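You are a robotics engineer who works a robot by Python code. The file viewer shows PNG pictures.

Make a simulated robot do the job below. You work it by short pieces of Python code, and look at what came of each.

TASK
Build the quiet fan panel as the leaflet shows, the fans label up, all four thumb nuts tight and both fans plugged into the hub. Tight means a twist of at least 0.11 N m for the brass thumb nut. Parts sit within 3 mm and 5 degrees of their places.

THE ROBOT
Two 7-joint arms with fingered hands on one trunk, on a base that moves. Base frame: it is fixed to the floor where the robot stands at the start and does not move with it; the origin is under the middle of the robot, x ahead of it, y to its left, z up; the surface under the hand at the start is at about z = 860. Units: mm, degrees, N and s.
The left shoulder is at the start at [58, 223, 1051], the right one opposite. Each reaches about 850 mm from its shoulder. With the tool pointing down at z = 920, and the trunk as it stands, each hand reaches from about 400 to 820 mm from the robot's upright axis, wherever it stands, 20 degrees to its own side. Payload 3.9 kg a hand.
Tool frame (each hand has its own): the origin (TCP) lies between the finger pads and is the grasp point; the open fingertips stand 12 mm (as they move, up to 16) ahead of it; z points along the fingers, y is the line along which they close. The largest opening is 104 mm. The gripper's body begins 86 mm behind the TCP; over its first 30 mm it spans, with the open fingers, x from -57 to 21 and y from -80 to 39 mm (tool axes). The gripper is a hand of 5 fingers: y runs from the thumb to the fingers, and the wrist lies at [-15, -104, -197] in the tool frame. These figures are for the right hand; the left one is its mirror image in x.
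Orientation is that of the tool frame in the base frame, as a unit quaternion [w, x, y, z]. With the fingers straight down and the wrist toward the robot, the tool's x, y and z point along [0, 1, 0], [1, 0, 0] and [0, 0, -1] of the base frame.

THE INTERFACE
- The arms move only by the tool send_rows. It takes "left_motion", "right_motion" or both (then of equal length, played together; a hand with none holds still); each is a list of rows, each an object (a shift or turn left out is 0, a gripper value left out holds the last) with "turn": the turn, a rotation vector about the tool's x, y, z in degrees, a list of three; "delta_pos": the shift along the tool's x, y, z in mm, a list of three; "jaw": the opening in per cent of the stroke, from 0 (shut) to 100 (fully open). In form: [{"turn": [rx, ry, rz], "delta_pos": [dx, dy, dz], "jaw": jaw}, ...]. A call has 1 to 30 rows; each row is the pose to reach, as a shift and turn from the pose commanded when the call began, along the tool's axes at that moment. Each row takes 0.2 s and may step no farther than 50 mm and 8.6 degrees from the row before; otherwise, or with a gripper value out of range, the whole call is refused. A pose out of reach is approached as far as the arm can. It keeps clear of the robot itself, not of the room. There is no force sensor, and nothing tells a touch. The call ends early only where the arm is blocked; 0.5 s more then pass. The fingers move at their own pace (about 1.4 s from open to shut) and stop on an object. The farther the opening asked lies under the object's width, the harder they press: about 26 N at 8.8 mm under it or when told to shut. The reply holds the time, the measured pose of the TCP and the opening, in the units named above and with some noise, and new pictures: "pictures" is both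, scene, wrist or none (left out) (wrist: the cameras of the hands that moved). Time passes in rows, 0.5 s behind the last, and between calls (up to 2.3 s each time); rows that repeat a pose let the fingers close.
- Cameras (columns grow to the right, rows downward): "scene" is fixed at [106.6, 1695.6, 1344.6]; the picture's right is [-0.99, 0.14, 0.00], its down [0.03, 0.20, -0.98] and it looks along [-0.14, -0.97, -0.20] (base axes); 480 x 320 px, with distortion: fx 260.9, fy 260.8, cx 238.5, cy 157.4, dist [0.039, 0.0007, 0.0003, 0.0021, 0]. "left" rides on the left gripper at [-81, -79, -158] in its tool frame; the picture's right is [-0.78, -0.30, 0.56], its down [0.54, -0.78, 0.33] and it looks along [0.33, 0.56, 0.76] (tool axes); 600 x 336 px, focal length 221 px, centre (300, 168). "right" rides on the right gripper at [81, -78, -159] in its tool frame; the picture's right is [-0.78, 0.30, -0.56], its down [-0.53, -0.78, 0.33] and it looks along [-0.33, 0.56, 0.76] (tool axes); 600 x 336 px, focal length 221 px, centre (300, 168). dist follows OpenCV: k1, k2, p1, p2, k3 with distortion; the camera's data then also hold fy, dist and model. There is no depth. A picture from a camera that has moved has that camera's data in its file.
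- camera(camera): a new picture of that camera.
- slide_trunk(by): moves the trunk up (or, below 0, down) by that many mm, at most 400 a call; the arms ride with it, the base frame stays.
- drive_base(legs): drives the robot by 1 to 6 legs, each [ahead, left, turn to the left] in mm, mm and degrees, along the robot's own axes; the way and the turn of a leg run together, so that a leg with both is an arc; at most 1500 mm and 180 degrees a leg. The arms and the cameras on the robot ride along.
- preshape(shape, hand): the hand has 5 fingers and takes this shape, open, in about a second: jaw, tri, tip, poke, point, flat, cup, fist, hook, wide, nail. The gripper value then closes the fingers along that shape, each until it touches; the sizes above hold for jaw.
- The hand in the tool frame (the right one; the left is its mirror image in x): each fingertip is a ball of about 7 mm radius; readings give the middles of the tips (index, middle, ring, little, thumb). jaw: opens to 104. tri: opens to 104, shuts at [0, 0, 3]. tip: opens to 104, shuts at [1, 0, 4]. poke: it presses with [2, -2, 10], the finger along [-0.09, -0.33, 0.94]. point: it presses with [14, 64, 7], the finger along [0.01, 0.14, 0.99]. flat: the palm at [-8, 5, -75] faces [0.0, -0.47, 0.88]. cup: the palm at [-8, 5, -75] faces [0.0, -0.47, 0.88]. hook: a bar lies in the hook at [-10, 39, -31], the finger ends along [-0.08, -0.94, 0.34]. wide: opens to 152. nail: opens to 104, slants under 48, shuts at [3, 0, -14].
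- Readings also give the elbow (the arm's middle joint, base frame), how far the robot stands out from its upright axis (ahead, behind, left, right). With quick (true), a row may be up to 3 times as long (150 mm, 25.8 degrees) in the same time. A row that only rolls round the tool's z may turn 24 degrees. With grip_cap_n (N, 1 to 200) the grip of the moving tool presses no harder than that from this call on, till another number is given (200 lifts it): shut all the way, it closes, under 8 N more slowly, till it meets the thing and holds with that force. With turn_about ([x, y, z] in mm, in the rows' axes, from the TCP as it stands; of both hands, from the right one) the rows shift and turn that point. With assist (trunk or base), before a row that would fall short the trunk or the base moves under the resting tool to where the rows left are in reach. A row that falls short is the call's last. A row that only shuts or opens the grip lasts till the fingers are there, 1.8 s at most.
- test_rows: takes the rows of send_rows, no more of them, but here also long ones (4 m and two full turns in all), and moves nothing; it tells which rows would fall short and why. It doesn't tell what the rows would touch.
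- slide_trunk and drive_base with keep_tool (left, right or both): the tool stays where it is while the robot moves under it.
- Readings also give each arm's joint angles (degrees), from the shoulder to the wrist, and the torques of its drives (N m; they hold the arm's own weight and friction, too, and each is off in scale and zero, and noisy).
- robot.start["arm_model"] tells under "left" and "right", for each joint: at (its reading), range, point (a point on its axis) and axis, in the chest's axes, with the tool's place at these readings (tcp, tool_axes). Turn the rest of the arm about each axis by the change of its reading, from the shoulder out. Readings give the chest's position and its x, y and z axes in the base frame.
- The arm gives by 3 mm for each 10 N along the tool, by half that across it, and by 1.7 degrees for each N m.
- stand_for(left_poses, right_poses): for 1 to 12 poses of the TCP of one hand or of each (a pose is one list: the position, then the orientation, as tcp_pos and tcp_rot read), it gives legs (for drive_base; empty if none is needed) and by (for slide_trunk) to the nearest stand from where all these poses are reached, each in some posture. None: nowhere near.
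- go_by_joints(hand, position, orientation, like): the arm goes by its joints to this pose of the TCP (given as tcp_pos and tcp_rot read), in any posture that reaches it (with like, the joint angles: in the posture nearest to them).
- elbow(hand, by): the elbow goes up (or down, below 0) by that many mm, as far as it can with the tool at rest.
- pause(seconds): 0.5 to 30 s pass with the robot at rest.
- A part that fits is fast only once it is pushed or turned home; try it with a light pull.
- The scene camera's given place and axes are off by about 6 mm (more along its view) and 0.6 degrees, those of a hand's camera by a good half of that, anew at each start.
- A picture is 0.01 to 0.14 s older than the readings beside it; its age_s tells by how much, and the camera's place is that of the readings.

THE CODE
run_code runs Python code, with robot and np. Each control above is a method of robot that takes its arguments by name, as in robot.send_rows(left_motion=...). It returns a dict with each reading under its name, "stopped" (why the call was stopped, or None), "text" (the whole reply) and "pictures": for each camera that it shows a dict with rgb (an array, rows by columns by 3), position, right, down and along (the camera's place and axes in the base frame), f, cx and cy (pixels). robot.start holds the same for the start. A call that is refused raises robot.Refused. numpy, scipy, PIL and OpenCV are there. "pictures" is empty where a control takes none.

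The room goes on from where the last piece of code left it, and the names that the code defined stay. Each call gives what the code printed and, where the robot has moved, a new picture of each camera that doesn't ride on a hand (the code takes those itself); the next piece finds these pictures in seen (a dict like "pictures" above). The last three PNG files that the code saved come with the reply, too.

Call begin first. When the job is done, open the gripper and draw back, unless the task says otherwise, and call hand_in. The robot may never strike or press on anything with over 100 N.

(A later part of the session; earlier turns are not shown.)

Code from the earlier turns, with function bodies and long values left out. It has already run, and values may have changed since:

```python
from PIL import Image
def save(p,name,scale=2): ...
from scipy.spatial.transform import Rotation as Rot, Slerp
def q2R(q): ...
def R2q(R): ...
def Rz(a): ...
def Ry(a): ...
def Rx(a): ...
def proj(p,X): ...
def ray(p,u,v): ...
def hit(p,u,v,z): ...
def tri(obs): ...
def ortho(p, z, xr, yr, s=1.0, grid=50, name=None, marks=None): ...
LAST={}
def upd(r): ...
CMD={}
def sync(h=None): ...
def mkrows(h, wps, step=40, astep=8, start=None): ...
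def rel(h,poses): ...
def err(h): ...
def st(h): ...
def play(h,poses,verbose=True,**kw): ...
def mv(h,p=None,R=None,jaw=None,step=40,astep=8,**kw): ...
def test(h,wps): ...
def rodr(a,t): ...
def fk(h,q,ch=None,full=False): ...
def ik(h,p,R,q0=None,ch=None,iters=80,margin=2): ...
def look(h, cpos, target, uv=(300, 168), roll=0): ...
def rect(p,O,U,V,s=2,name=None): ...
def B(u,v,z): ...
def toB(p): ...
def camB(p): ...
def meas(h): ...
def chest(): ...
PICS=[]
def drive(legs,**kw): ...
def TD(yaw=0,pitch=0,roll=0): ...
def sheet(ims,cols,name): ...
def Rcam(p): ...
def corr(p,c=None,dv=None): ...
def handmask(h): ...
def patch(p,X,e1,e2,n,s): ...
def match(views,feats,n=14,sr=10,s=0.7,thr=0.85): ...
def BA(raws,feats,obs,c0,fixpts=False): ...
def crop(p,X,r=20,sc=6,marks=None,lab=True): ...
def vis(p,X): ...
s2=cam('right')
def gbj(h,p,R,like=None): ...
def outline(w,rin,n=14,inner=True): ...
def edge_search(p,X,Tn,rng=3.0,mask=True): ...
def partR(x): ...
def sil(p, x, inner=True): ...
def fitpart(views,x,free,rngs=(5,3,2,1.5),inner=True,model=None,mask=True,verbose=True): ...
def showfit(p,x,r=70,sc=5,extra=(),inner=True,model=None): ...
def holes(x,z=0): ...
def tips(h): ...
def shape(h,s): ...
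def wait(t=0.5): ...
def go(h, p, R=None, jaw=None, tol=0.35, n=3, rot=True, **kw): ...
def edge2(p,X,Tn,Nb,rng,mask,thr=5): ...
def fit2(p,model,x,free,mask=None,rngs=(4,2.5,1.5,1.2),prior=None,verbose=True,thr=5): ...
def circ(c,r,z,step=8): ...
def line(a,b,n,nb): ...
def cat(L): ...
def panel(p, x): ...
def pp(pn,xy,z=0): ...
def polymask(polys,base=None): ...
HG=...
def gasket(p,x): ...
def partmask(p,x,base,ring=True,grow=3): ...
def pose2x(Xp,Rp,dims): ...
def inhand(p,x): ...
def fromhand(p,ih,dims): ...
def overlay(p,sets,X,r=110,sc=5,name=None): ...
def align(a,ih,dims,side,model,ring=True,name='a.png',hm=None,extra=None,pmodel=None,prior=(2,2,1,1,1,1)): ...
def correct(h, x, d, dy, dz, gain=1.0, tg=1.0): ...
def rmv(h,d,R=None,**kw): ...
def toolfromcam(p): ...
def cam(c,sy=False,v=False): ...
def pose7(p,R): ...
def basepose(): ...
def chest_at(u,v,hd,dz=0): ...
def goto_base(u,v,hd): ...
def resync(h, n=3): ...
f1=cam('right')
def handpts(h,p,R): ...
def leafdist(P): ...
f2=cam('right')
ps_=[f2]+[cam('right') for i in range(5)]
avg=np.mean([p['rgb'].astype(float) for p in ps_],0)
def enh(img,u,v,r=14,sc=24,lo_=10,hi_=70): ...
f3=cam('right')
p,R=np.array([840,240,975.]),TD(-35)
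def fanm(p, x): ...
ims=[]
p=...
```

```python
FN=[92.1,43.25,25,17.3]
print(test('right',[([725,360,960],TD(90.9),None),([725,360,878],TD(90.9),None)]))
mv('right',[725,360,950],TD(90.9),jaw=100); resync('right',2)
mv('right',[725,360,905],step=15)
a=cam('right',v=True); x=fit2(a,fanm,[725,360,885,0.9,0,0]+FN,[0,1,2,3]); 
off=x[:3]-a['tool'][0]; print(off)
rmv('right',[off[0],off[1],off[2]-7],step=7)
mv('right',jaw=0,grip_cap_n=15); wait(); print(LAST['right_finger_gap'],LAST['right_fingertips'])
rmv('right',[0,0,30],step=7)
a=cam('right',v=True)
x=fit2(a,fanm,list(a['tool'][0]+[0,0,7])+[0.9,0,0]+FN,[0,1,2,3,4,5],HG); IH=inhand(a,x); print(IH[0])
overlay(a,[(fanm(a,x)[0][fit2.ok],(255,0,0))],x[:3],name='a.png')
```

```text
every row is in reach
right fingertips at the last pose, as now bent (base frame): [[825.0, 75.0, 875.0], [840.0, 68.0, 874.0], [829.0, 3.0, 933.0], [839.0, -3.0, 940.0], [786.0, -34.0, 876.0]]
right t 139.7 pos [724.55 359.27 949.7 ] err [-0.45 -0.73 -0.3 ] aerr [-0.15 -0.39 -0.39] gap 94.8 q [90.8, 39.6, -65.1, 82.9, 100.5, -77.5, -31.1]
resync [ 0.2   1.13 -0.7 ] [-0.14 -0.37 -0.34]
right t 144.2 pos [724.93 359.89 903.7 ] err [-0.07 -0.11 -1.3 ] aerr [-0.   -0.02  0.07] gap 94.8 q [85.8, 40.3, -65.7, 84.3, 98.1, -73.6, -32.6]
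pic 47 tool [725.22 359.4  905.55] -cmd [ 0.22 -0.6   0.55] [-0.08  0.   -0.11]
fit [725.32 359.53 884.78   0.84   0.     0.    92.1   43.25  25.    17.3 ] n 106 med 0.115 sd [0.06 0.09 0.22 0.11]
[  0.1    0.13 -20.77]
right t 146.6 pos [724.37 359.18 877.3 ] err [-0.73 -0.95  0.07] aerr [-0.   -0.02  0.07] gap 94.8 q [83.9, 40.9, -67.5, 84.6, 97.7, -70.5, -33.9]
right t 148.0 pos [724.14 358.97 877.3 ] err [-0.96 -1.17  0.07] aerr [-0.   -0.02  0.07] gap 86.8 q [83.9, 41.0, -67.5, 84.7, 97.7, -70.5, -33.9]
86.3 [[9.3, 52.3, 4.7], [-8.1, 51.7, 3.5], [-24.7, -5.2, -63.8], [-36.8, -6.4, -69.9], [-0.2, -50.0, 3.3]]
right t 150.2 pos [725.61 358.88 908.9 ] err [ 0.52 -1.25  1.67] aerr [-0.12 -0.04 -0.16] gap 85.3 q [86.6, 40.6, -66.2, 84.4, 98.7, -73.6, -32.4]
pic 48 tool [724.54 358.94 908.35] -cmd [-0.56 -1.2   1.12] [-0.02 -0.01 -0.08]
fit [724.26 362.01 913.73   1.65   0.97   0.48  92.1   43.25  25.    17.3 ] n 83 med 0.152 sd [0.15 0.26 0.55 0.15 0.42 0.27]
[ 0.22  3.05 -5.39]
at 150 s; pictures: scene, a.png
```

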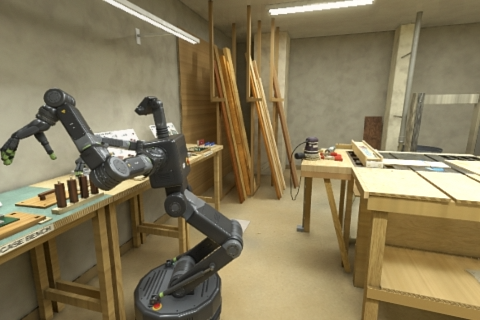

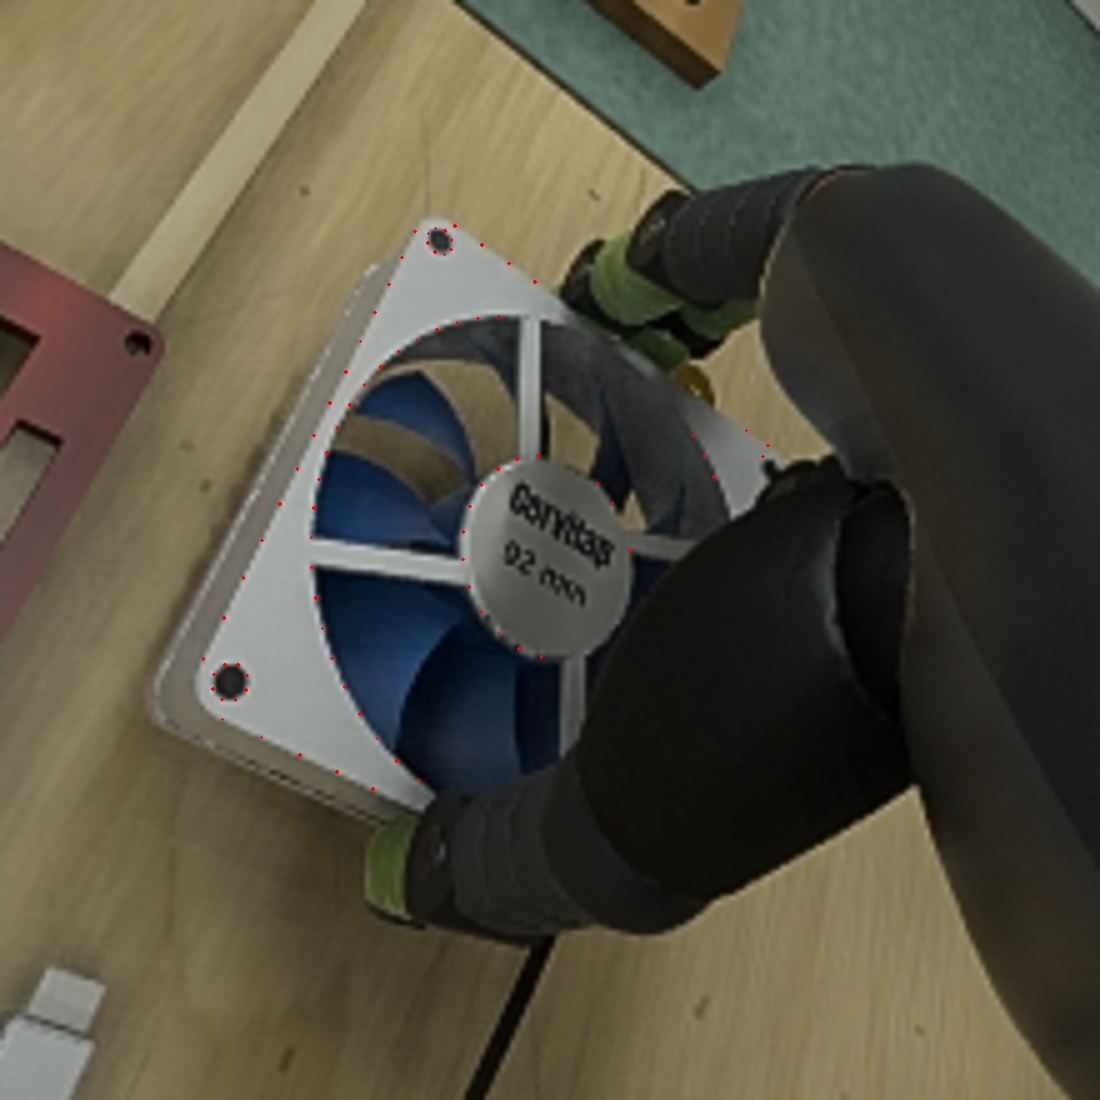

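```python
print(meas('left')[0],test('left',[([620,640,1130],TD(-10),None)]))
mv('left',[620,640,1130],TD(-10)); print(toB(LAST['left_elbow']))
rmv('right',[0,0,100],step=10)
b=cam('left'); save(b,'a.png'); a=cam('right'); save(a,'b.png')
```

```text
[ 317.45  939.37 1149.8 ] every row is in reach
left fingertips at the last pose, as now bent (base frame): [[876.0, 279.0, 1127.0], [887.0, 293.0, 1126.0], [897.0, 306.0, 1130.0], [904.0, 320.0, 1149.0], [784.0, 352.0, 1128.0]]
left t 153.6 pos [ 620.06  641.56 1130.9 ] err [0.06 1.56 0.9 ] aerr [ 0.09 -0.07  0.28] gap 103.6 q [111.8, 37.7, -62.0, 87.6, 84.6, -92.8, 22.9]
[ 315.11  806.2  1147.8 ]
right t 156.5 pos [ 724.48  358.24 1007.2 ] err [-0.62 -1.89 -0.03] aerr [-0.03  0.1   0.31] gap 85.3 q [96.7, 37.7, -63.1, 79.8, 102.8, -83.4, -29.6]
at 157 s; pictures: scene, a.png, b.png
```

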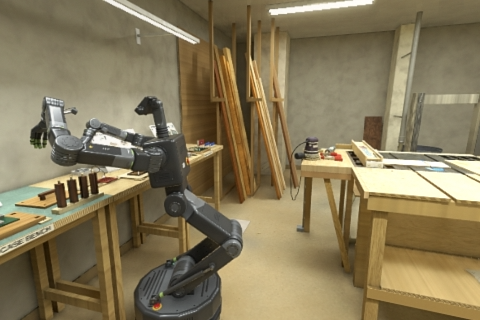

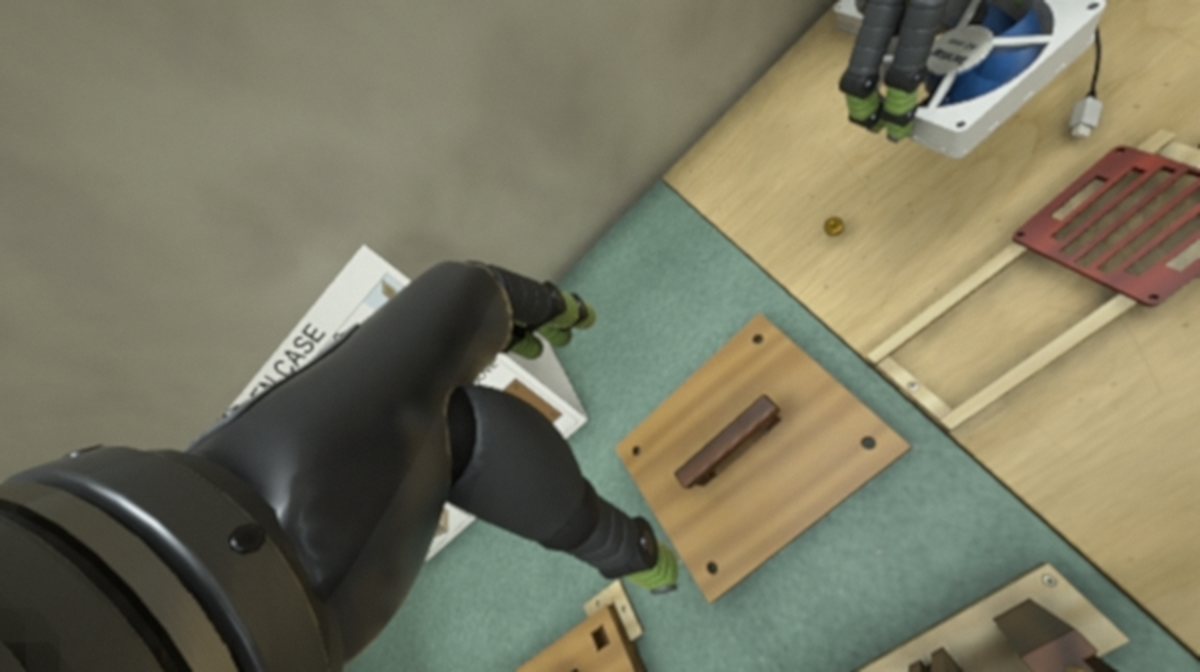

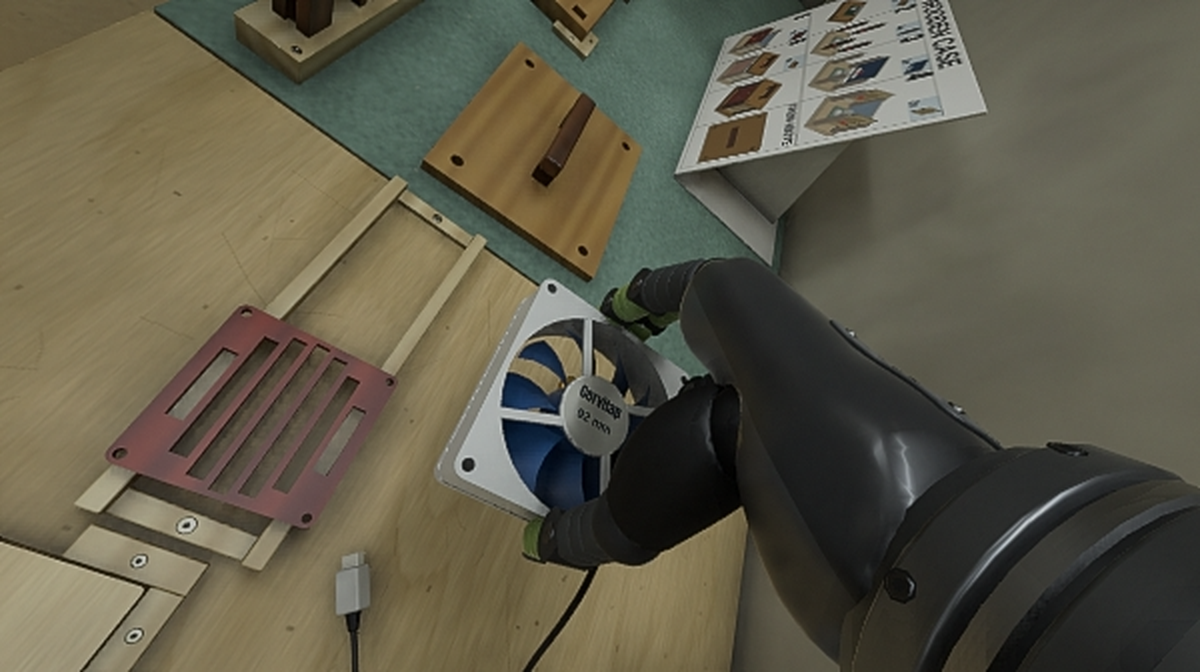

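```python
def aim(h,c,T,uv,rolls=range(-90,91,15),show=True):
    out=[]
    for roll in rolls:
        p,R=look(h,np.array(c,float),T,uv,roll); q,e=ik(h,p,R); P=handpts(h,p,R)
        ang=np.degrees(np.linalg.norm(Rot.from_matrix(R@CMD[h][1].T).as_rotvec()))
        el=fk(h,q,full=True)[2][3]
        if e<1: out.append((ang,roll,p,R,q,P[:,2].min(),el))
    out.sort(key=lambda t:t[0])
    if show:
        for o in out[:5]: print(round(o[0]),o[1],o[2],o[4].round(),'minz',round(o[5]),'elbow',o[6].round())
    return out
o=aim('left',[520,520,1200],[740,240,920],(430,160))
```

```text
33 0 [ 646.34  499.99 1052.7 ] [ 93.  41. -64. 107.  77. -54.  49.] minz 998 elbow [ 313.  821. 1061.]
34 15 [ 665.13  495.5  1071.94] [ 94.  37. -62. 102.  81. -52.  29.] minz 1018 elbow [ 329.  810. 1063.]
39 -15 [ 624.4   498.9  1036.55] [ 93.  43. -66. 113.  75. -57.  68.] minz 985 elbow [ 301.  829. 1061.]
40 30 [ 679.48  485.75 1092.97] [ 95.  34. -60.  96.  86. -52.  10.] minz 1045 elbow [ 345.  796. 1067.]
48 -30 [ 600.79  492.3  1024.6 ] [ 94.  45. -67. 118.  74. -62.  86.] minz 976 elbow [ 294.  834. 1063.]
at 157 s; pictures: none, as the robot has not moved
```

```python
o=aim('left',[500,560,1220],[740,240,920],(430,160),show=False)
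k=[x for x in o if x[1]==15][0]
mv('left',k[2],k[3]); print(toB(LAST['left_elbow']))
b=cam('left'); save(b,'a.png')
rmv('right',[0,-30,80],step=10)
b=cam('left'); save(b,'b.png')
```

```text
left t 158.2 pos [ 644.71  528.59 1095.6 ] err [-1.27 -1.47  1.51] aerr [ 0.28 -0.22 -0.02] gap 103.6 q [94.0, 42.8, -58.4, 102.7, 89.1, -53.7, 23.7]
[ 301.43  826.53 1067.5 ]
right t 160.6 pos [ 725.21  327.58 1087.9 ] err [ 0.11 -2.56  0.67] aerr [0.08 0.12 0.31] gap 83.1 q [105.6, 37.4, -61.0, 73.3, 107.0, -92.5, -30.2]
at 161 s; pictures: scene, a.png, b.png
```

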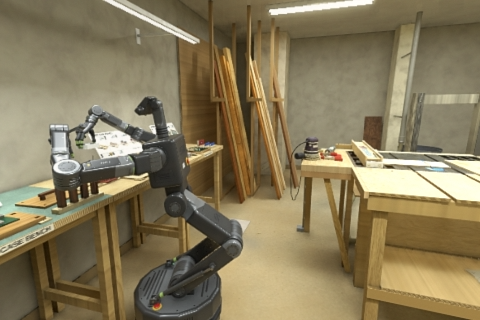

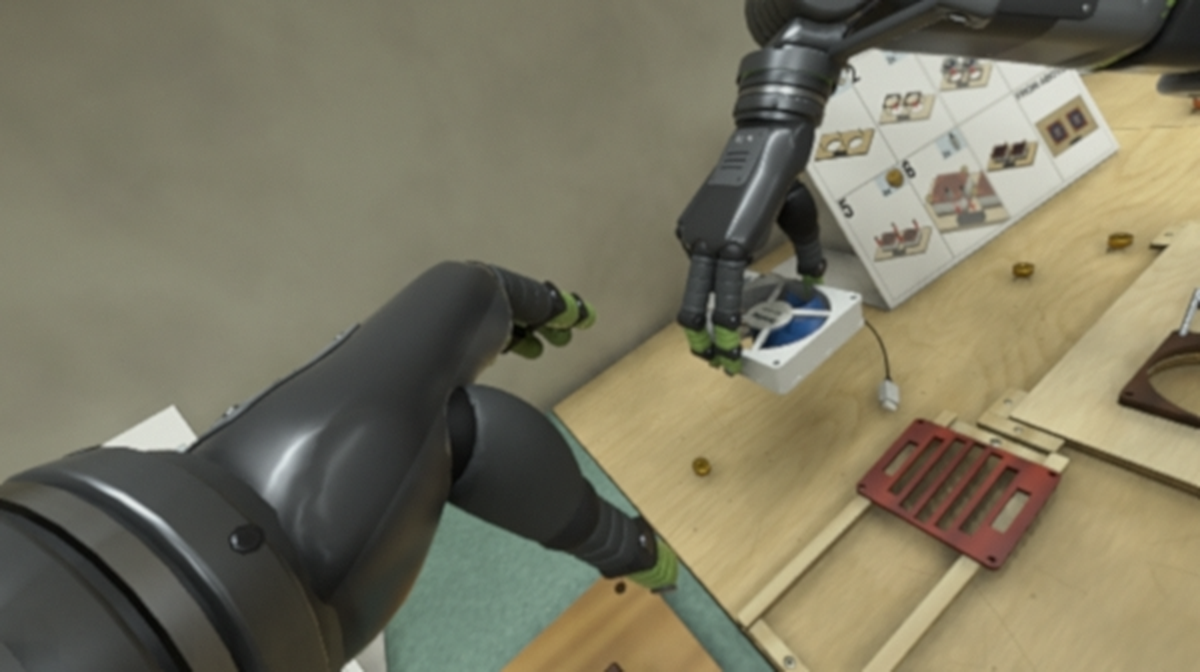

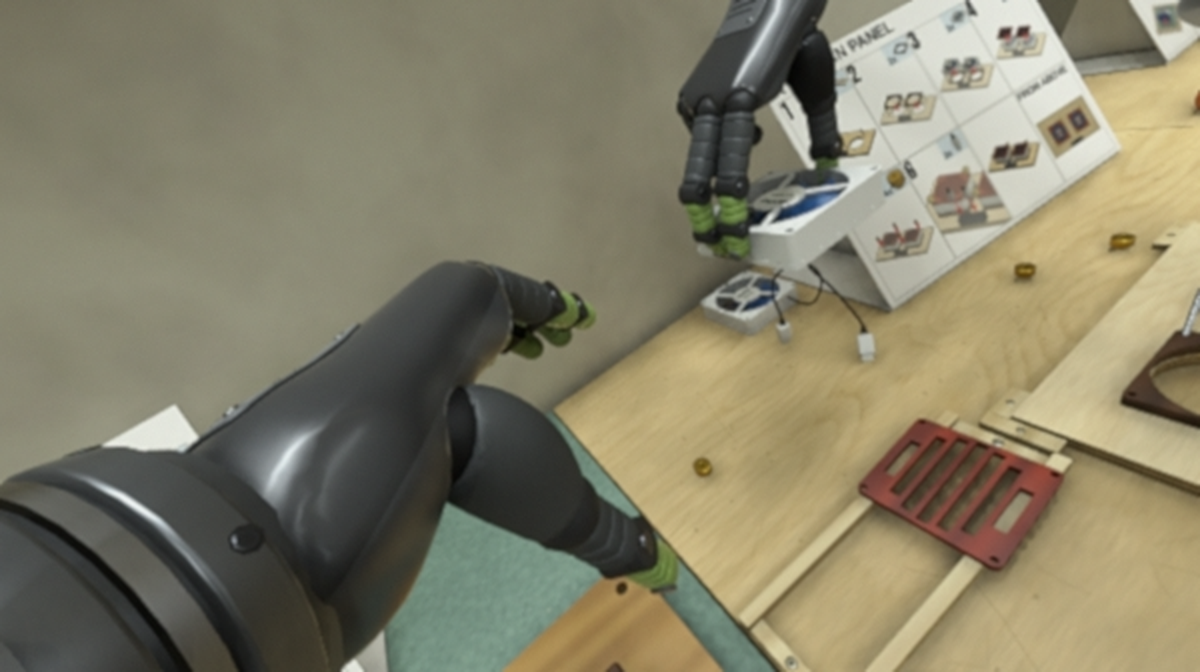

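```python
a=cam('right',v=True); save(a,'a.png')
x=fit2(a,fanm,fromhand(a,IH,FN),[0,1,2,3,4,5],HG); print(inhand(a,x)[0],LAST['right_fingertips'])
Image.fromarray(b['rgb']).crop((330,70,470,200)).resize((980,910),Image.BICUBIC).save('b.png')
```

```text
pic 53 tool [ 724.92  327.95 1086.03] -cmd [-0.18 -2.19 -1.2 ] [0.03 0.05 0.33]
fit [ 725.01  330.97 1091.42    2.01    1.3     1.65   92.1    43.25   25.     17.3 ] n 82 med 0.138 sd [0.14 0.24 0.54 0.15 0.39 0.26]
[-0.17  3.01 -5.39] [[7.7, 52.5, 3.5], [-8.1, 51.7, 3.5], [-25.0, -4.3, -65.6], [-37.3, -4.6, -70.0], [-0.9, -50.5, 3.7]]
at 161 s; pictures: a.png, b.png
```

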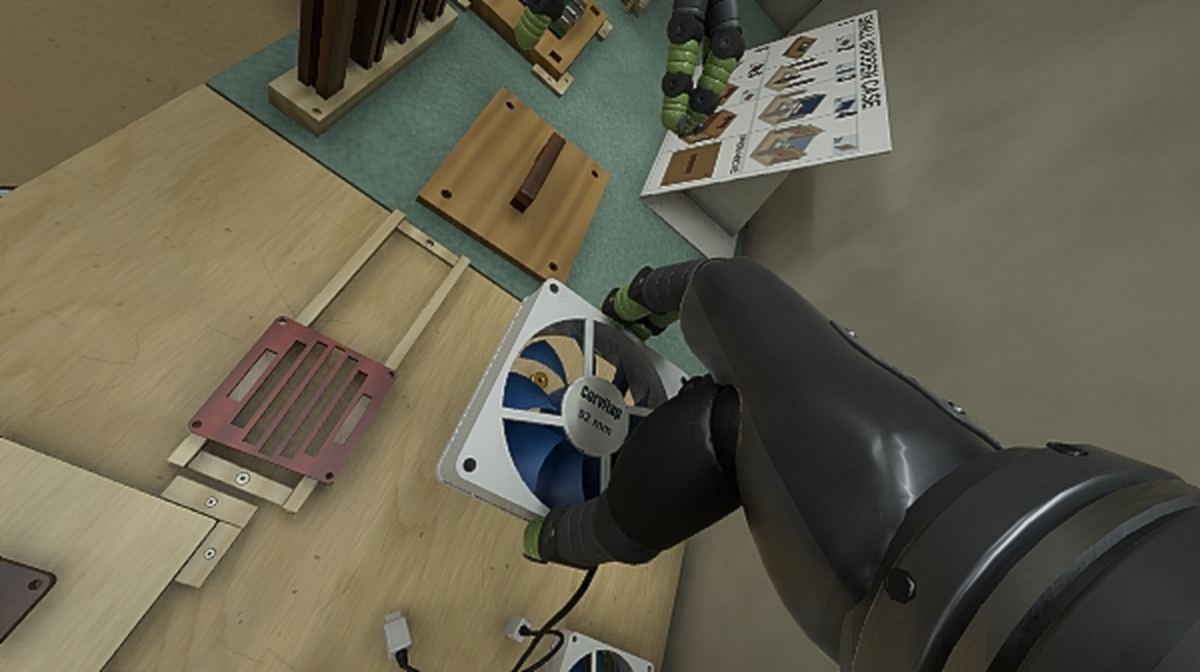

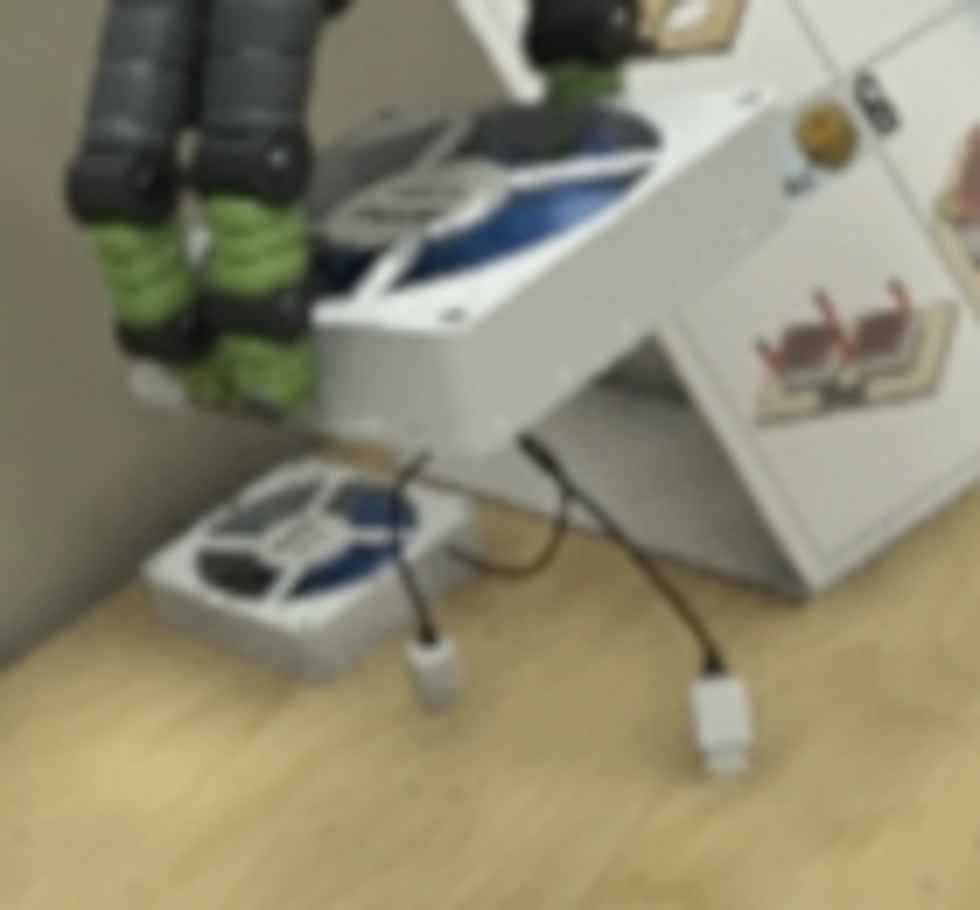

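```python
print('plug2',tri([(a,517/2,628/2),(b,784/2,331/2)]))
print('plug1',tri([(a,398/2,633/2),(b,866/2,347/2)]))
print('exit',x[:3]+partR(x)@[27,-46,-10])
o=aim('left',[560,540,1120],[780,220,930],(450,160))
```

```text
plug2 (array([833.22, 247.86, 877.24]), [array([ 0.35, -0.05]), array([0.23, 0.07])])
plug1 (array([752.2 , 219.68, 867.32]), [array([ 0.22, -0.03]), array([0.15, 0.03])])
exit [ 753.27  286.17 1079.6 ]
11 15 [ 722.45  496.56 1021.09] [ 81.  35. -61.  94.  80. -34.  17.] minz 954 elbow [ 332.  798. 1000.]
17 0 [705.65 499.49 996.69] [ 80.  38. -63.  99.  72. -36.  40.] minz 928 elbow [319. 807. 997.]
20 30 [ 733.67  488.59 1047.49] [ 82.  32. -58.  90.  89. -34.  -5.] minz 987 elbow [ 347.  786. 1004.]
30 -15 [684.42 497.21 975.95] [ 79.  40. -64. 104.  66. -40.  60.] minz 912 elbow [307. 815. 993.]
34 45 [ 738.54  476.15 1074.09] [ 83.  28. -54.  87.  96. -36. -26.] minz 1016 elbow [ 361.  772. 1007.]
at 161 s; pictures: none, as the robot has not moved
```

```python
print(test('right',[([775,280,1087],None,None),([775,280,1180],None,None)]))
mv('right',[770,285,1087],step=8); wait(1)
b=cam('left'); a=cam('right')
def zoom(p,box,sc=6): 
    im=Image.fromarray(p['rgb']).crop(box); return im.resize((im.width*sc,im.height*sc),Image.BICUBIC)
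zoom(b,(330,60,490,200)).save('b.png'); save(a,'a.png')
```

```text
every row is in reach
right fingertips at the last pose, as now bent (base frame): [[834.0, -25.0, 1177.0], [849.0, -32.0, 1176.0], [841.0, -90.0, 1246.0], [852.0, -95.0, 1250.0], [800.0, -121.0, 1177.0]]
right t 163.5 pos [ 771.21  282.16 1086.6 ] err [ 1.21 -2.84 -0.4 ] aerr [0.08 0.12 0.31] gap 85.2 q [107.7, 37.5, -62.6, 60.2, 107.5, -96.4, -42.0]
at 165 s; pictures: scene, b.png, a.png
```

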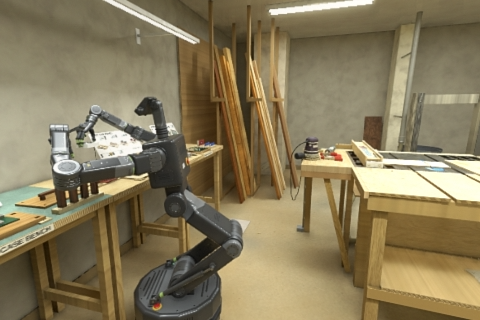

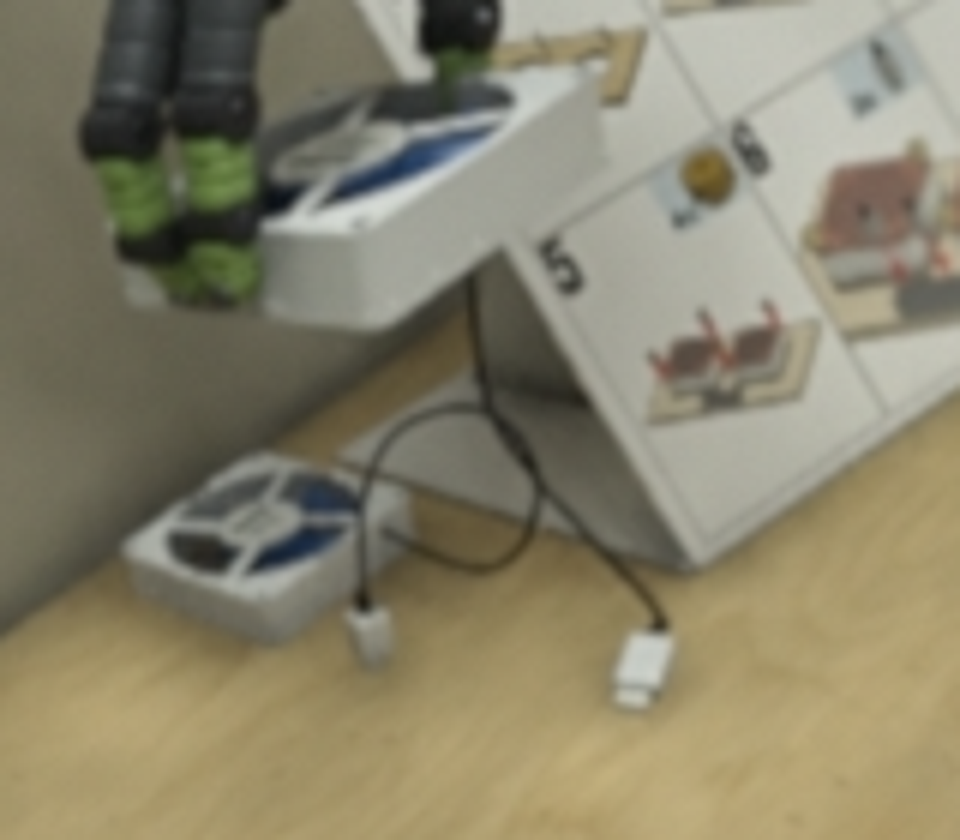

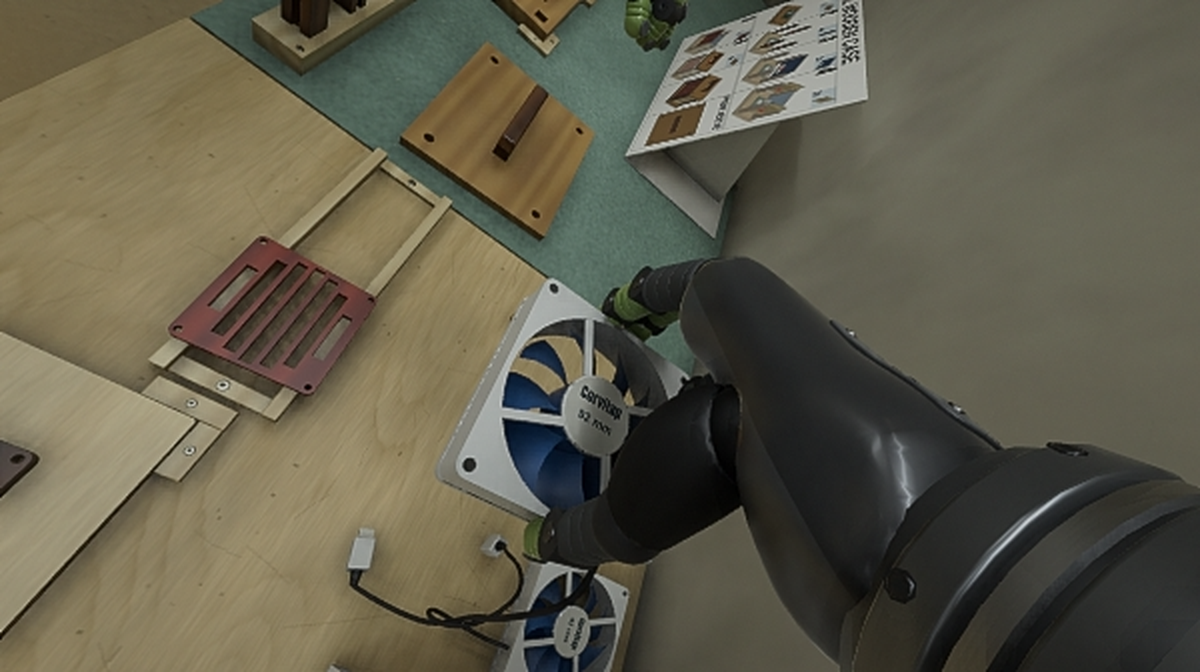

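```python
ims=[]
for i in range(2):
    rmv('right',[0,0,45],step=5); wait(1)
    b=cam('left'); a=cam('right'); ims+=[zoom(b,(330,50,490,200),4),zoom(a,(150,186,330,336),4)]
sheet(ims,2,'a.png')
```

```text
right t 166.7 pos [ 771.45  282.83 1133.6 ] err [ 1.45 -2.17  1.6 ] aerr [-0.03  0.1   0.31] gap 86.3 q [113.2, 33.2, -61.7, 52.1, 106.8, -101.4, -42.8]
right t 170.4 pos [ 770.97  283.15 1177.  ] err [ 0.97 -1.85  0.  ] aerr [-0.03  0.1   0.31] gap 85.6 q [119.5, 27.7, -61.4, 40.4, 105.2, -106.5, -45.8]
at 174 s; pictures: scene, a.png
```

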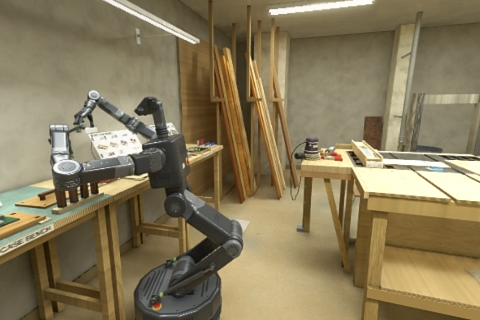

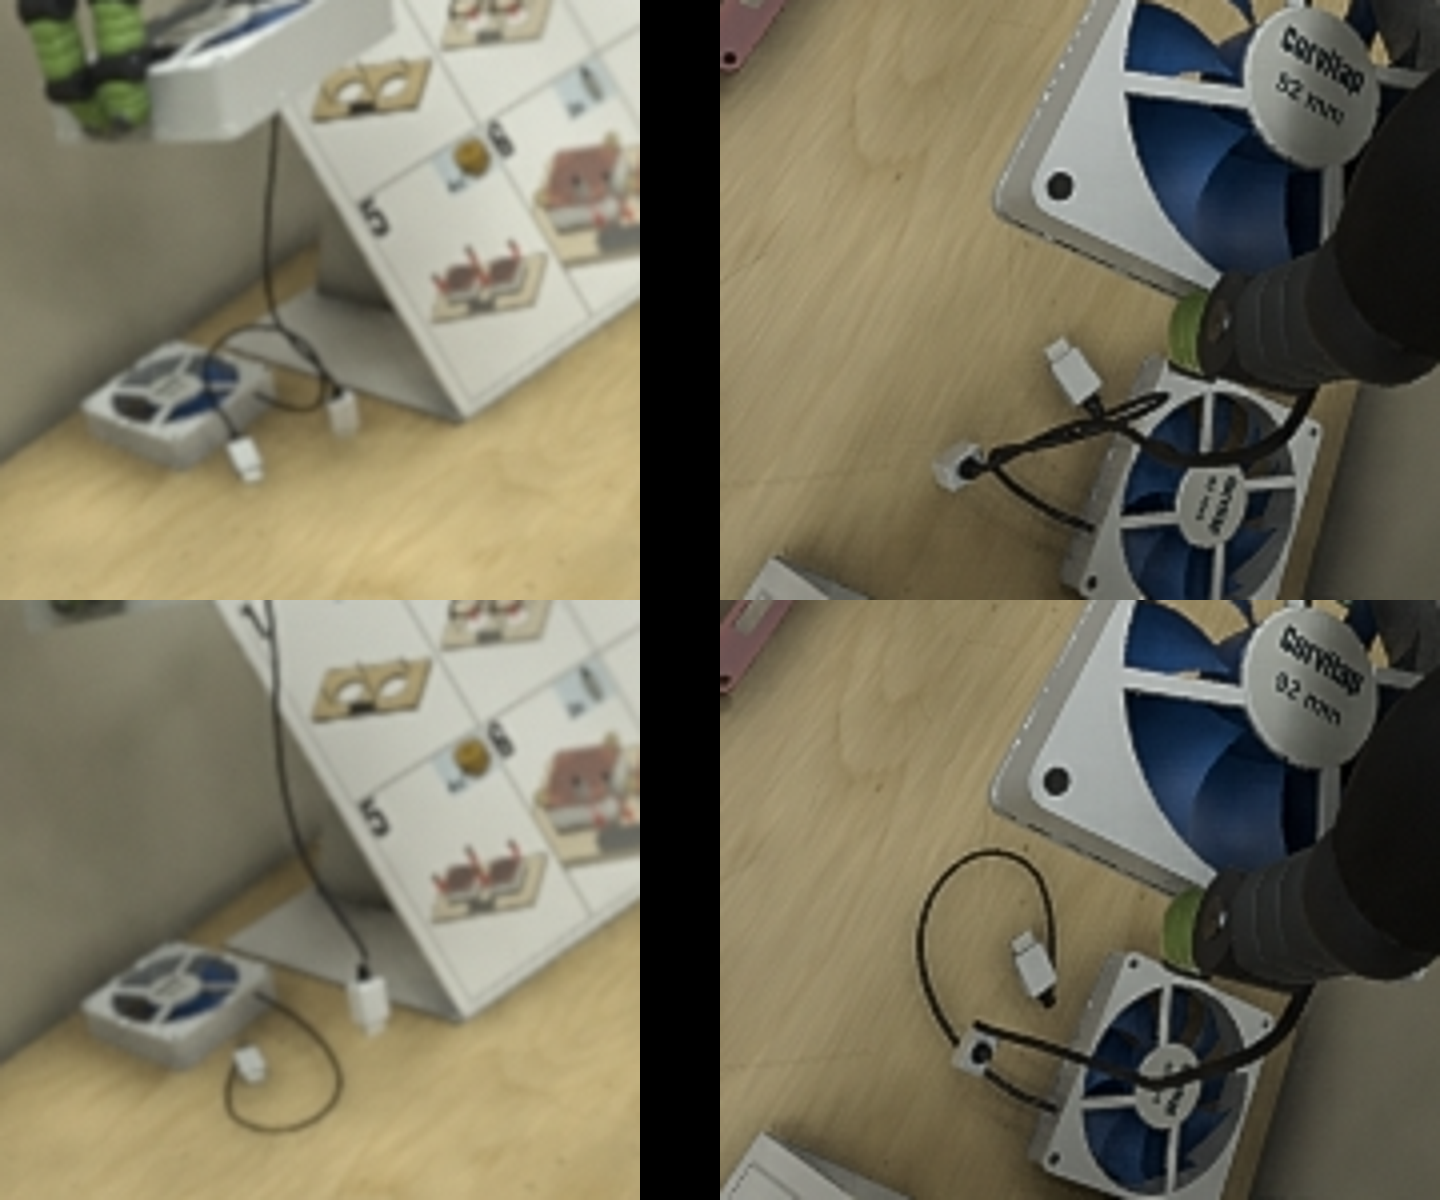

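```python
P1,_=tri([(b,422,150.5),(a,213.75,299)]); print(P1,_,a['tool'][0], a['tool'][1].T@(P1-a['tool'][0]))
print(LAST['trunk travel left (down, up)'],chest()[0])
for bp in [(100,200,0),(60,100,0),(60,0,0),(100,50,10),(40,150,0)]:
    print(bp,[(lambda r:(r[0].round(),round(r[1],1)))(ik('right',np.array(p,float),R,None,chest_at(*bp))) for p,R in [([520,-150,1180],TD(0)),([528,17,905],TD(0))]])
```

```text
[811.53 192.49 895.08] [array([-6.81, -1.04]), array([-9.09,  1.47])] [ 770.55  283.69 1176.18] [-38.07 -91.34 281.47]
[-196.0, 195.0] [ 160.33  327.22 1076.7 ]
(100, 200, 0) [(array([ 129.,   66.,  -66.,  102.,   91., -108.,   36.]), np.float64(0.0)), (array([ 94.,  57., -78., 136.,  58., -89.,  77.]), np.float64(0.0))]
(60, 100, 0) [(array([ 129.,   52.,  -71.,  101.,   89., -105.,   48.]), np.float64(0.0)), (array([ 98.,  36., -84., 123.,  56., -93.,  85.]), np.float64(0.0))]
(60, 0, 0) [(array([ 131.,   39.,  -74.,  100.,   89., -104.,   61.]), np.float64(0.0)), (array([101.,  17., -87., 112.,  57., -95.,  93.]), np.float64(0.1))]
(100, 50, 10) [(array([ 138.,   59.,  -73.,  113.,   97., -113.,   63.]), np.float64(0.1)), (array([ 100.,   37.,  -85.,  133.,   59., -103.,  101.]), np.float64(0.1))]
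(40, 150, 0) [(array([ 128.,   56.,  -71.,   95.,   87., -103.,   39.]), np.float64(0.0)), (array([ 96.,  44., -81., 122.,  56., -88.,  76.]), np.float64(0.0))]
at 174 s; pictures: none, as the robot has not moved
```

```python
mv('left',[420,800,1150],TD(25))
mv('right',[730,320,1220],step=8)
mv('right',[680,390,1220],step=8)
ch=chest_at(110,330,0)
for p,R in [([680,390,1220],TD(0)),([581,373,1220],TD(0)),([528,149,905],TD(0))]: print(ik('right',np.array(p,float),R),ik('right',np.array(p,float),R,None,ch))
print(test('right',[([660,390,1220],TD(45),None),([640,390,1220],TD(0),None),([581,373,1200],TD(0),None),([540,170,980],TD(0),None),([528,149,905],TD(0),None)]))
```

```text
left t 179.6 pos [ 419.57  799.64 1149.5 ] err [-0.43 -0.36 -0.5 ] aerr [-0.22  0.08 -0.24] gap 103.6 q [116.7, 70.7, -55.0, 109.0, 86.6, -111.4, 41.0]
right t 182.7 pos [ 729.77  319.44 1220.9 ] err [-0.23 -0.56  0.9 ] aerr [-0.03  0.1   0.31] gap 84.8 q [122.5, 24.8, -59.5, 44.3, 106.0, -107.3, -37.1]
right t 185.8 pos [ 679.06  389.14 1220.8 ] err [-0.94 -0.86  0.8 ] aerr [-0.14  0.07  0.31] gap 84.2 q [120.7, 22.1, -59.1, 56.9, 107.4, -101.4, -23.7]
(array([ 135.28,   20.02,  -82.63,   74.77,   83.41, -106.77,   67.89]), np.float64(0.03992558300506254)) (array([133.31,  -5.8 , -81.18,  43.44,  82.61, -95.14,  48.91]), np.float64(0.044817001921419915))
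(array([ 140.98,   24.2 ,  -79.78,   92.82,   94.02, -112.74,   83.38]), np.float64(0.08830025396596781)) (array([ 137.42,    6.39,  -79.13,   73.84,   89.58, -101.46,   67.78]), np.float64(0.03544833533091645))
(array([ 76.89,  78.59, -55.23, 142.  ,  73.51, -97.05,  75.88]), np.float64(53.5263929647195)) (array([ 94.37,  57.64, -80.57, 137.39,  57.43, -88.5 ,  78.47]), np.float64(0.03990017312155486))
right hand would fall short: row 8, 9 (row 8: joint 4 at its end (1 is at the shoulder); short by 46.0 mm and 0.0 degrees; the last pose is in reach with the trunk moved by 150.0 mm; with assist the robot looks for a place from which the rows are in reach)
right fingertips at the last pose, as now bent (base frame): [[591.0, -105.0, 902.0], [585.0, -120.0, 901.0], [527.0, -112.0, 971.0], [521.0, -122.0, 975.0], [496.0, -69.0, 902.0]]
at 187 s; pictures: scene
```

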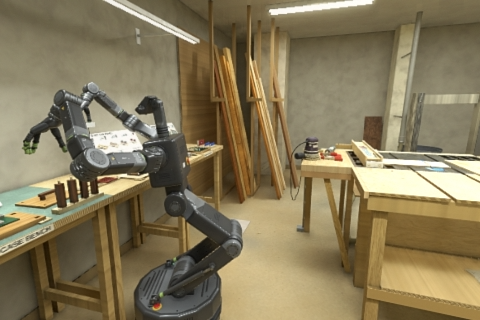

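```python
mv('right',[640,390,1220],TD(0),step=8,astep=3)
mv('right',[590,380,1220],step=8)
def goto_base(u,v,hd,**kw):
    b=basepose(); d=Rz(-b[2])@np.array([u-b[0],v-b[1],0]); legs=[]
    if np.linalg.norm(d)>5: legs.append([float(d[0]),float(d[1]),0.0])
    if abs(hd-b[2])>1: legs.append([0.0,0.0,float(hd-b[2])])
    drive(legs,**kw); print(basepose(),'elbows',toB(LAST['left_elbow']),toB(LAST['right_elbow']))
goto_base(70,320,0,keep_tool='right'); st('right'); wait(2)
a=cam('right',v=True); save(a,'a.png')
print(test('right',[([581,373,1170],TD(0),None),([540,170,980],TD(0),None),([528,149,905],TD(0),None)]))
```

```text
right t 195.0 pos [ 639.75  387.8  1220.  ] err [-0.25 -2.2   0.  ] aerr [-0.16 -0.04  0.09] gap 85.8 q [142.7, 21.7, -88.9, 82.0, 92.7, -104.8, 74.0]
right t 197.4 pos [ 590.09  378.11 1220.  ] err [ 0.09 -1.89  0.  ] aerr [-0.16 -0.04  0.25] gap 83.8 q [148.6, 23.8, -90.7, 90.5, 99.9, -104.8, 80.7]
base None [197.4, 259.3, -24.8] [ 69.32 318.43   0.  ]
(np.float64(69.32024189167137), np.float64(318.43045404621745), 0.1999999999999993) elbows [ 229.99  847.94 1128.2 ] [ 358.22  109.89 1300.3 ]
right t 202.8 pos [ 590.08  377.66 1219.9 ] err [0. 0. 0.] aerr [0. 0. 0.] gap 84.8 q [141.2, 1.1, -89.8, 60.1, 95.3, -93.2, 59.2]
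pic 60 tool [ 590.58  378.4  1221.12] -cmd [0.5  0.74 1.22] [-0.02 -0.09  0.08]
every row is in reach
right fingertips at the last pose, as now bent (base frame): [[592.0, -102.0, 903.0], [586.0, -118.0, 902.0], [528.0, -110.0, 972.0], [522.0, -120.0, 976.0], [498.0, -68.0, 902.0]]
at 205 s; pictures: scene, a.png
```

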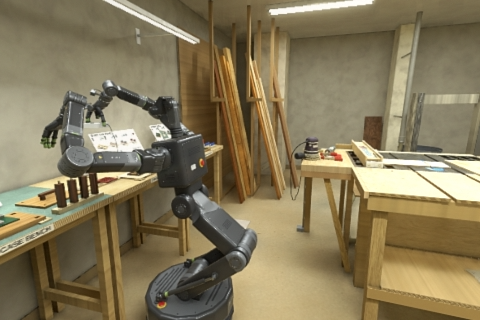

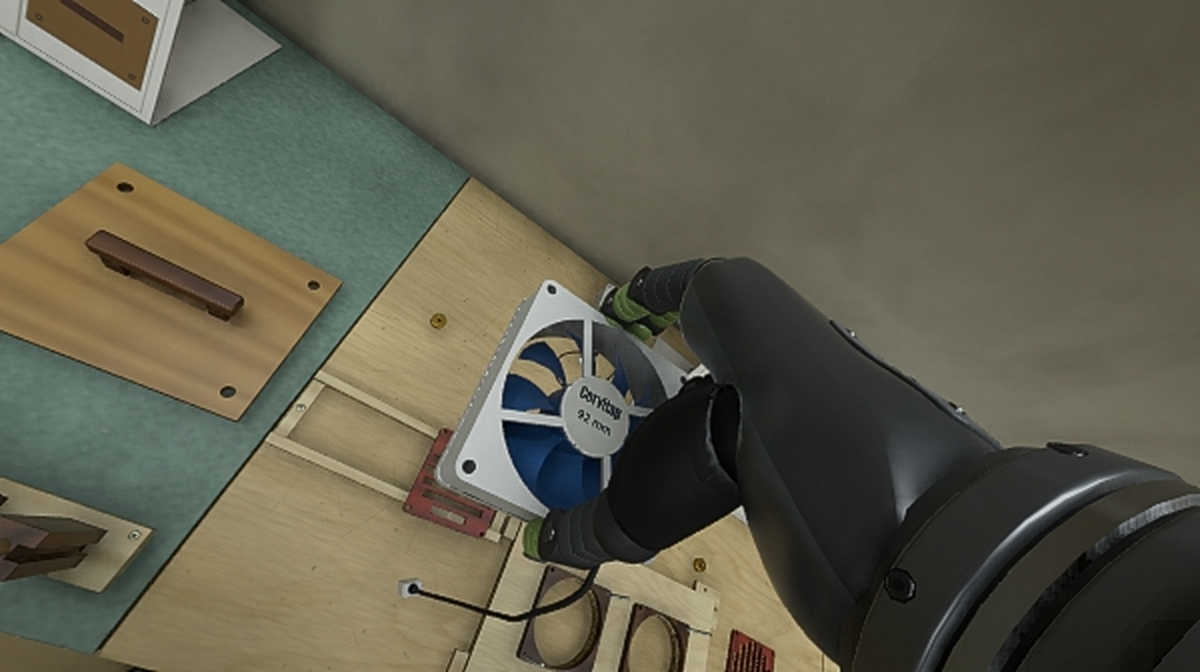

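```python
P1=hit(a,409/2,589/2,935); print(P1)
sh=np.array([495,345])-P1[:2]; print(sh)
rmv('right',[sh[0],sh[1],-45],step=5); wait(1)
ims=[]
for dd in ([0,-10,-20],[-5,-40,-35],[-5,-50,-40]):
    rmv('right',dd,step=5); a=cam('right'); ims.append(Image.fromarray(a['rgb']).crop((0,100,400,336)).resize((800,472),Image.BICUBIC))
sheet(ims,2,'a.png')
```

```text
[507.63 344.09 935.  ]
[-12.63   0.91]
right t 207.9 pos [ 577.31  378.55 1176.8 ] err [-0.14 -0.02  1.9 ] aerr [0. 0. 0.] gap 84.8 q [138.4, 5.0, -90.1, 72.8, 93.3, -91.0, 67.9]
right t 210.4 pos [ 577.73  367.71 1156.5 ] err [ 0.28 -0.86  1.6 ] aerr [0. 0. 0.] gap 85.4 q [137.6, 7.8, -91.8, 77.9, 92.9, -88.9, 70.1]
right t 213.7 pos [ 572.1   327.02 1121.4 ] err [-0.35 -1.55  1.5 ] aerr [0. 0. 0.] gap 83.3 q [135.2, 16.0, -92.8, 89.9, 90.2, -87.1, 74.0]
right t 216.9 pos [ 567.25  277.31 1081.2 ] err [-0.2  -1.26  1.3 ] aerr [ 0.1  -0.06  0.  ] gap 85.5 q [133.6, 25.6, -95.4, 101.3, 87.5, -84.1, 76.0]
at 217 s; pictures: scene, a.png
```

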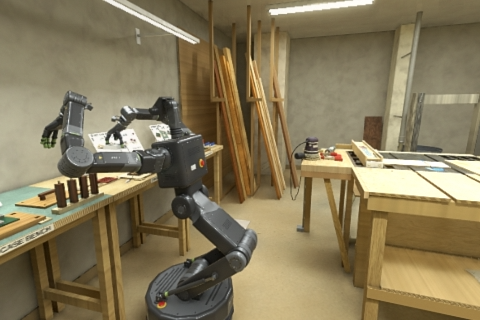

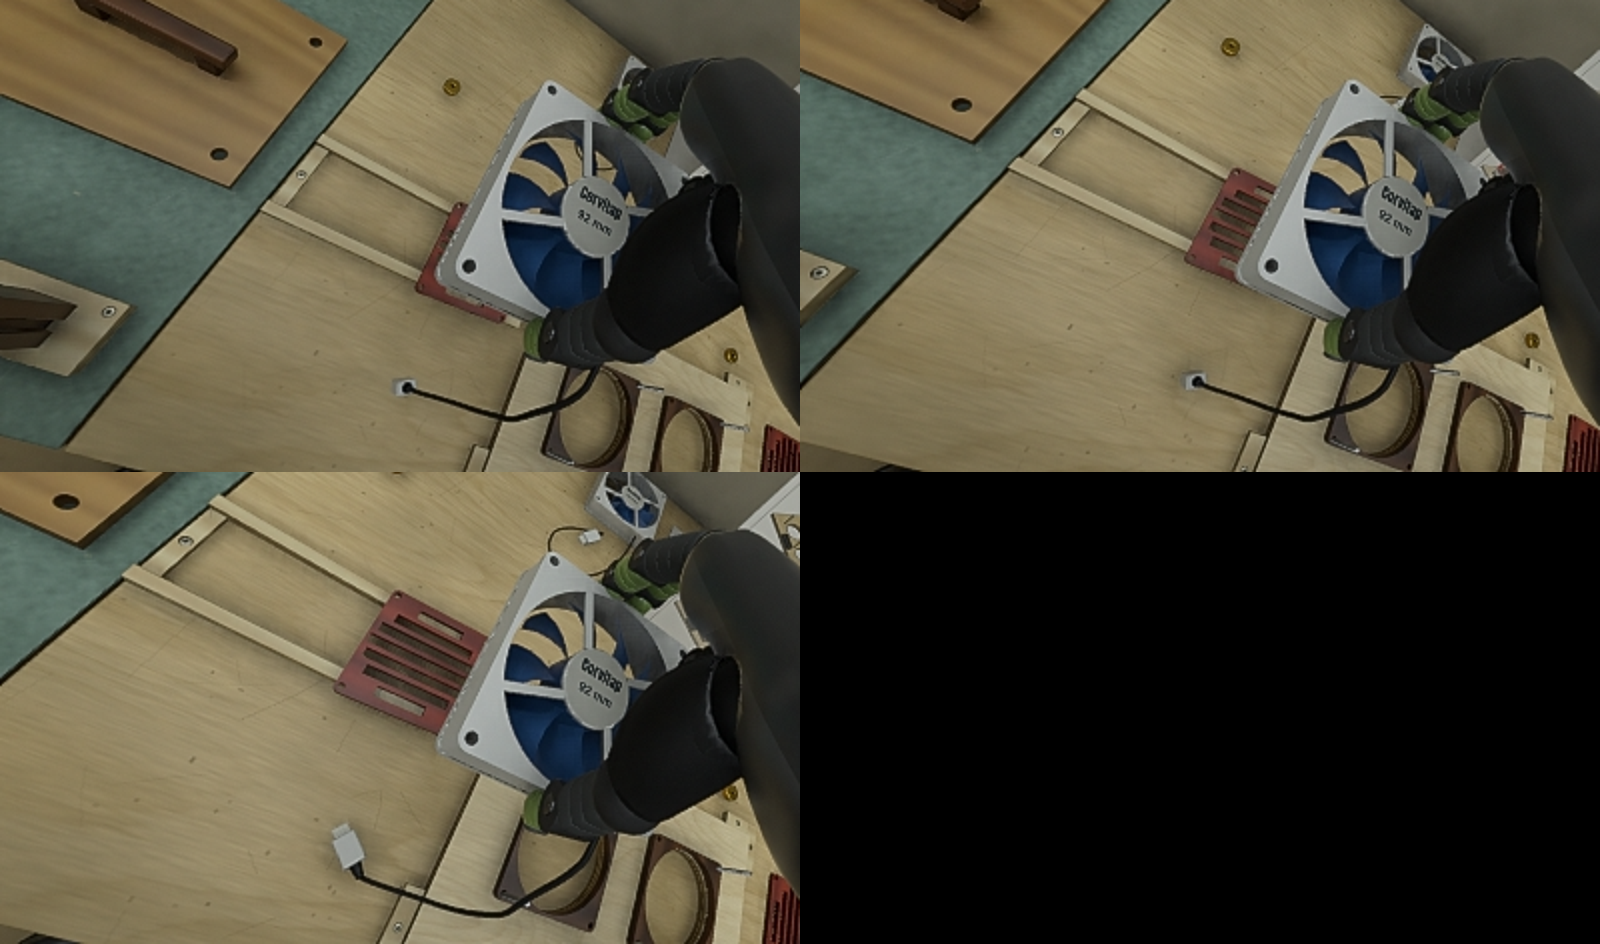

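```python
print(hit(a,173.5,288,866))
mv('right',[530,225,1030],step=6)
mv('right',[525,148,975],step=6)
a=cam('right',v=True); save(a,'a.png')
gl=np.array([528.4,149.2,881.3,0.3,0,0,92,43.3,9.5]); gr=np.array([529,16.5,881.3,0.3,0,0,92,43.3,9.5])
```

```text
[479.59 304.04 866.  ]
right t 220.5 pos [ 529.89  223.26 1029.2 ] err [-0.11 -1.74 -0.8 ] aerr [0. 0. 0.] gap 86.1 q [130.9, 37.3, -97.8, 118.3, 82.4, -82.4, 81.7]
right t 224.3 pos [526.08 147.44 974.9 ] err [ 1.08 -0.56 -0.1 ] aerr [0. 0. 0.] gap 86.3 q [127.5, 52.5, -103.0, 127.1, 74.7, -77.7, 76.7]
pic 64 tool [526.28 147.37 974.75] -cmd [ 1.28 -0.63 -0.25] [0.02 0.07 0.1 ]
at 224 s; pictures: scene, a.png
```

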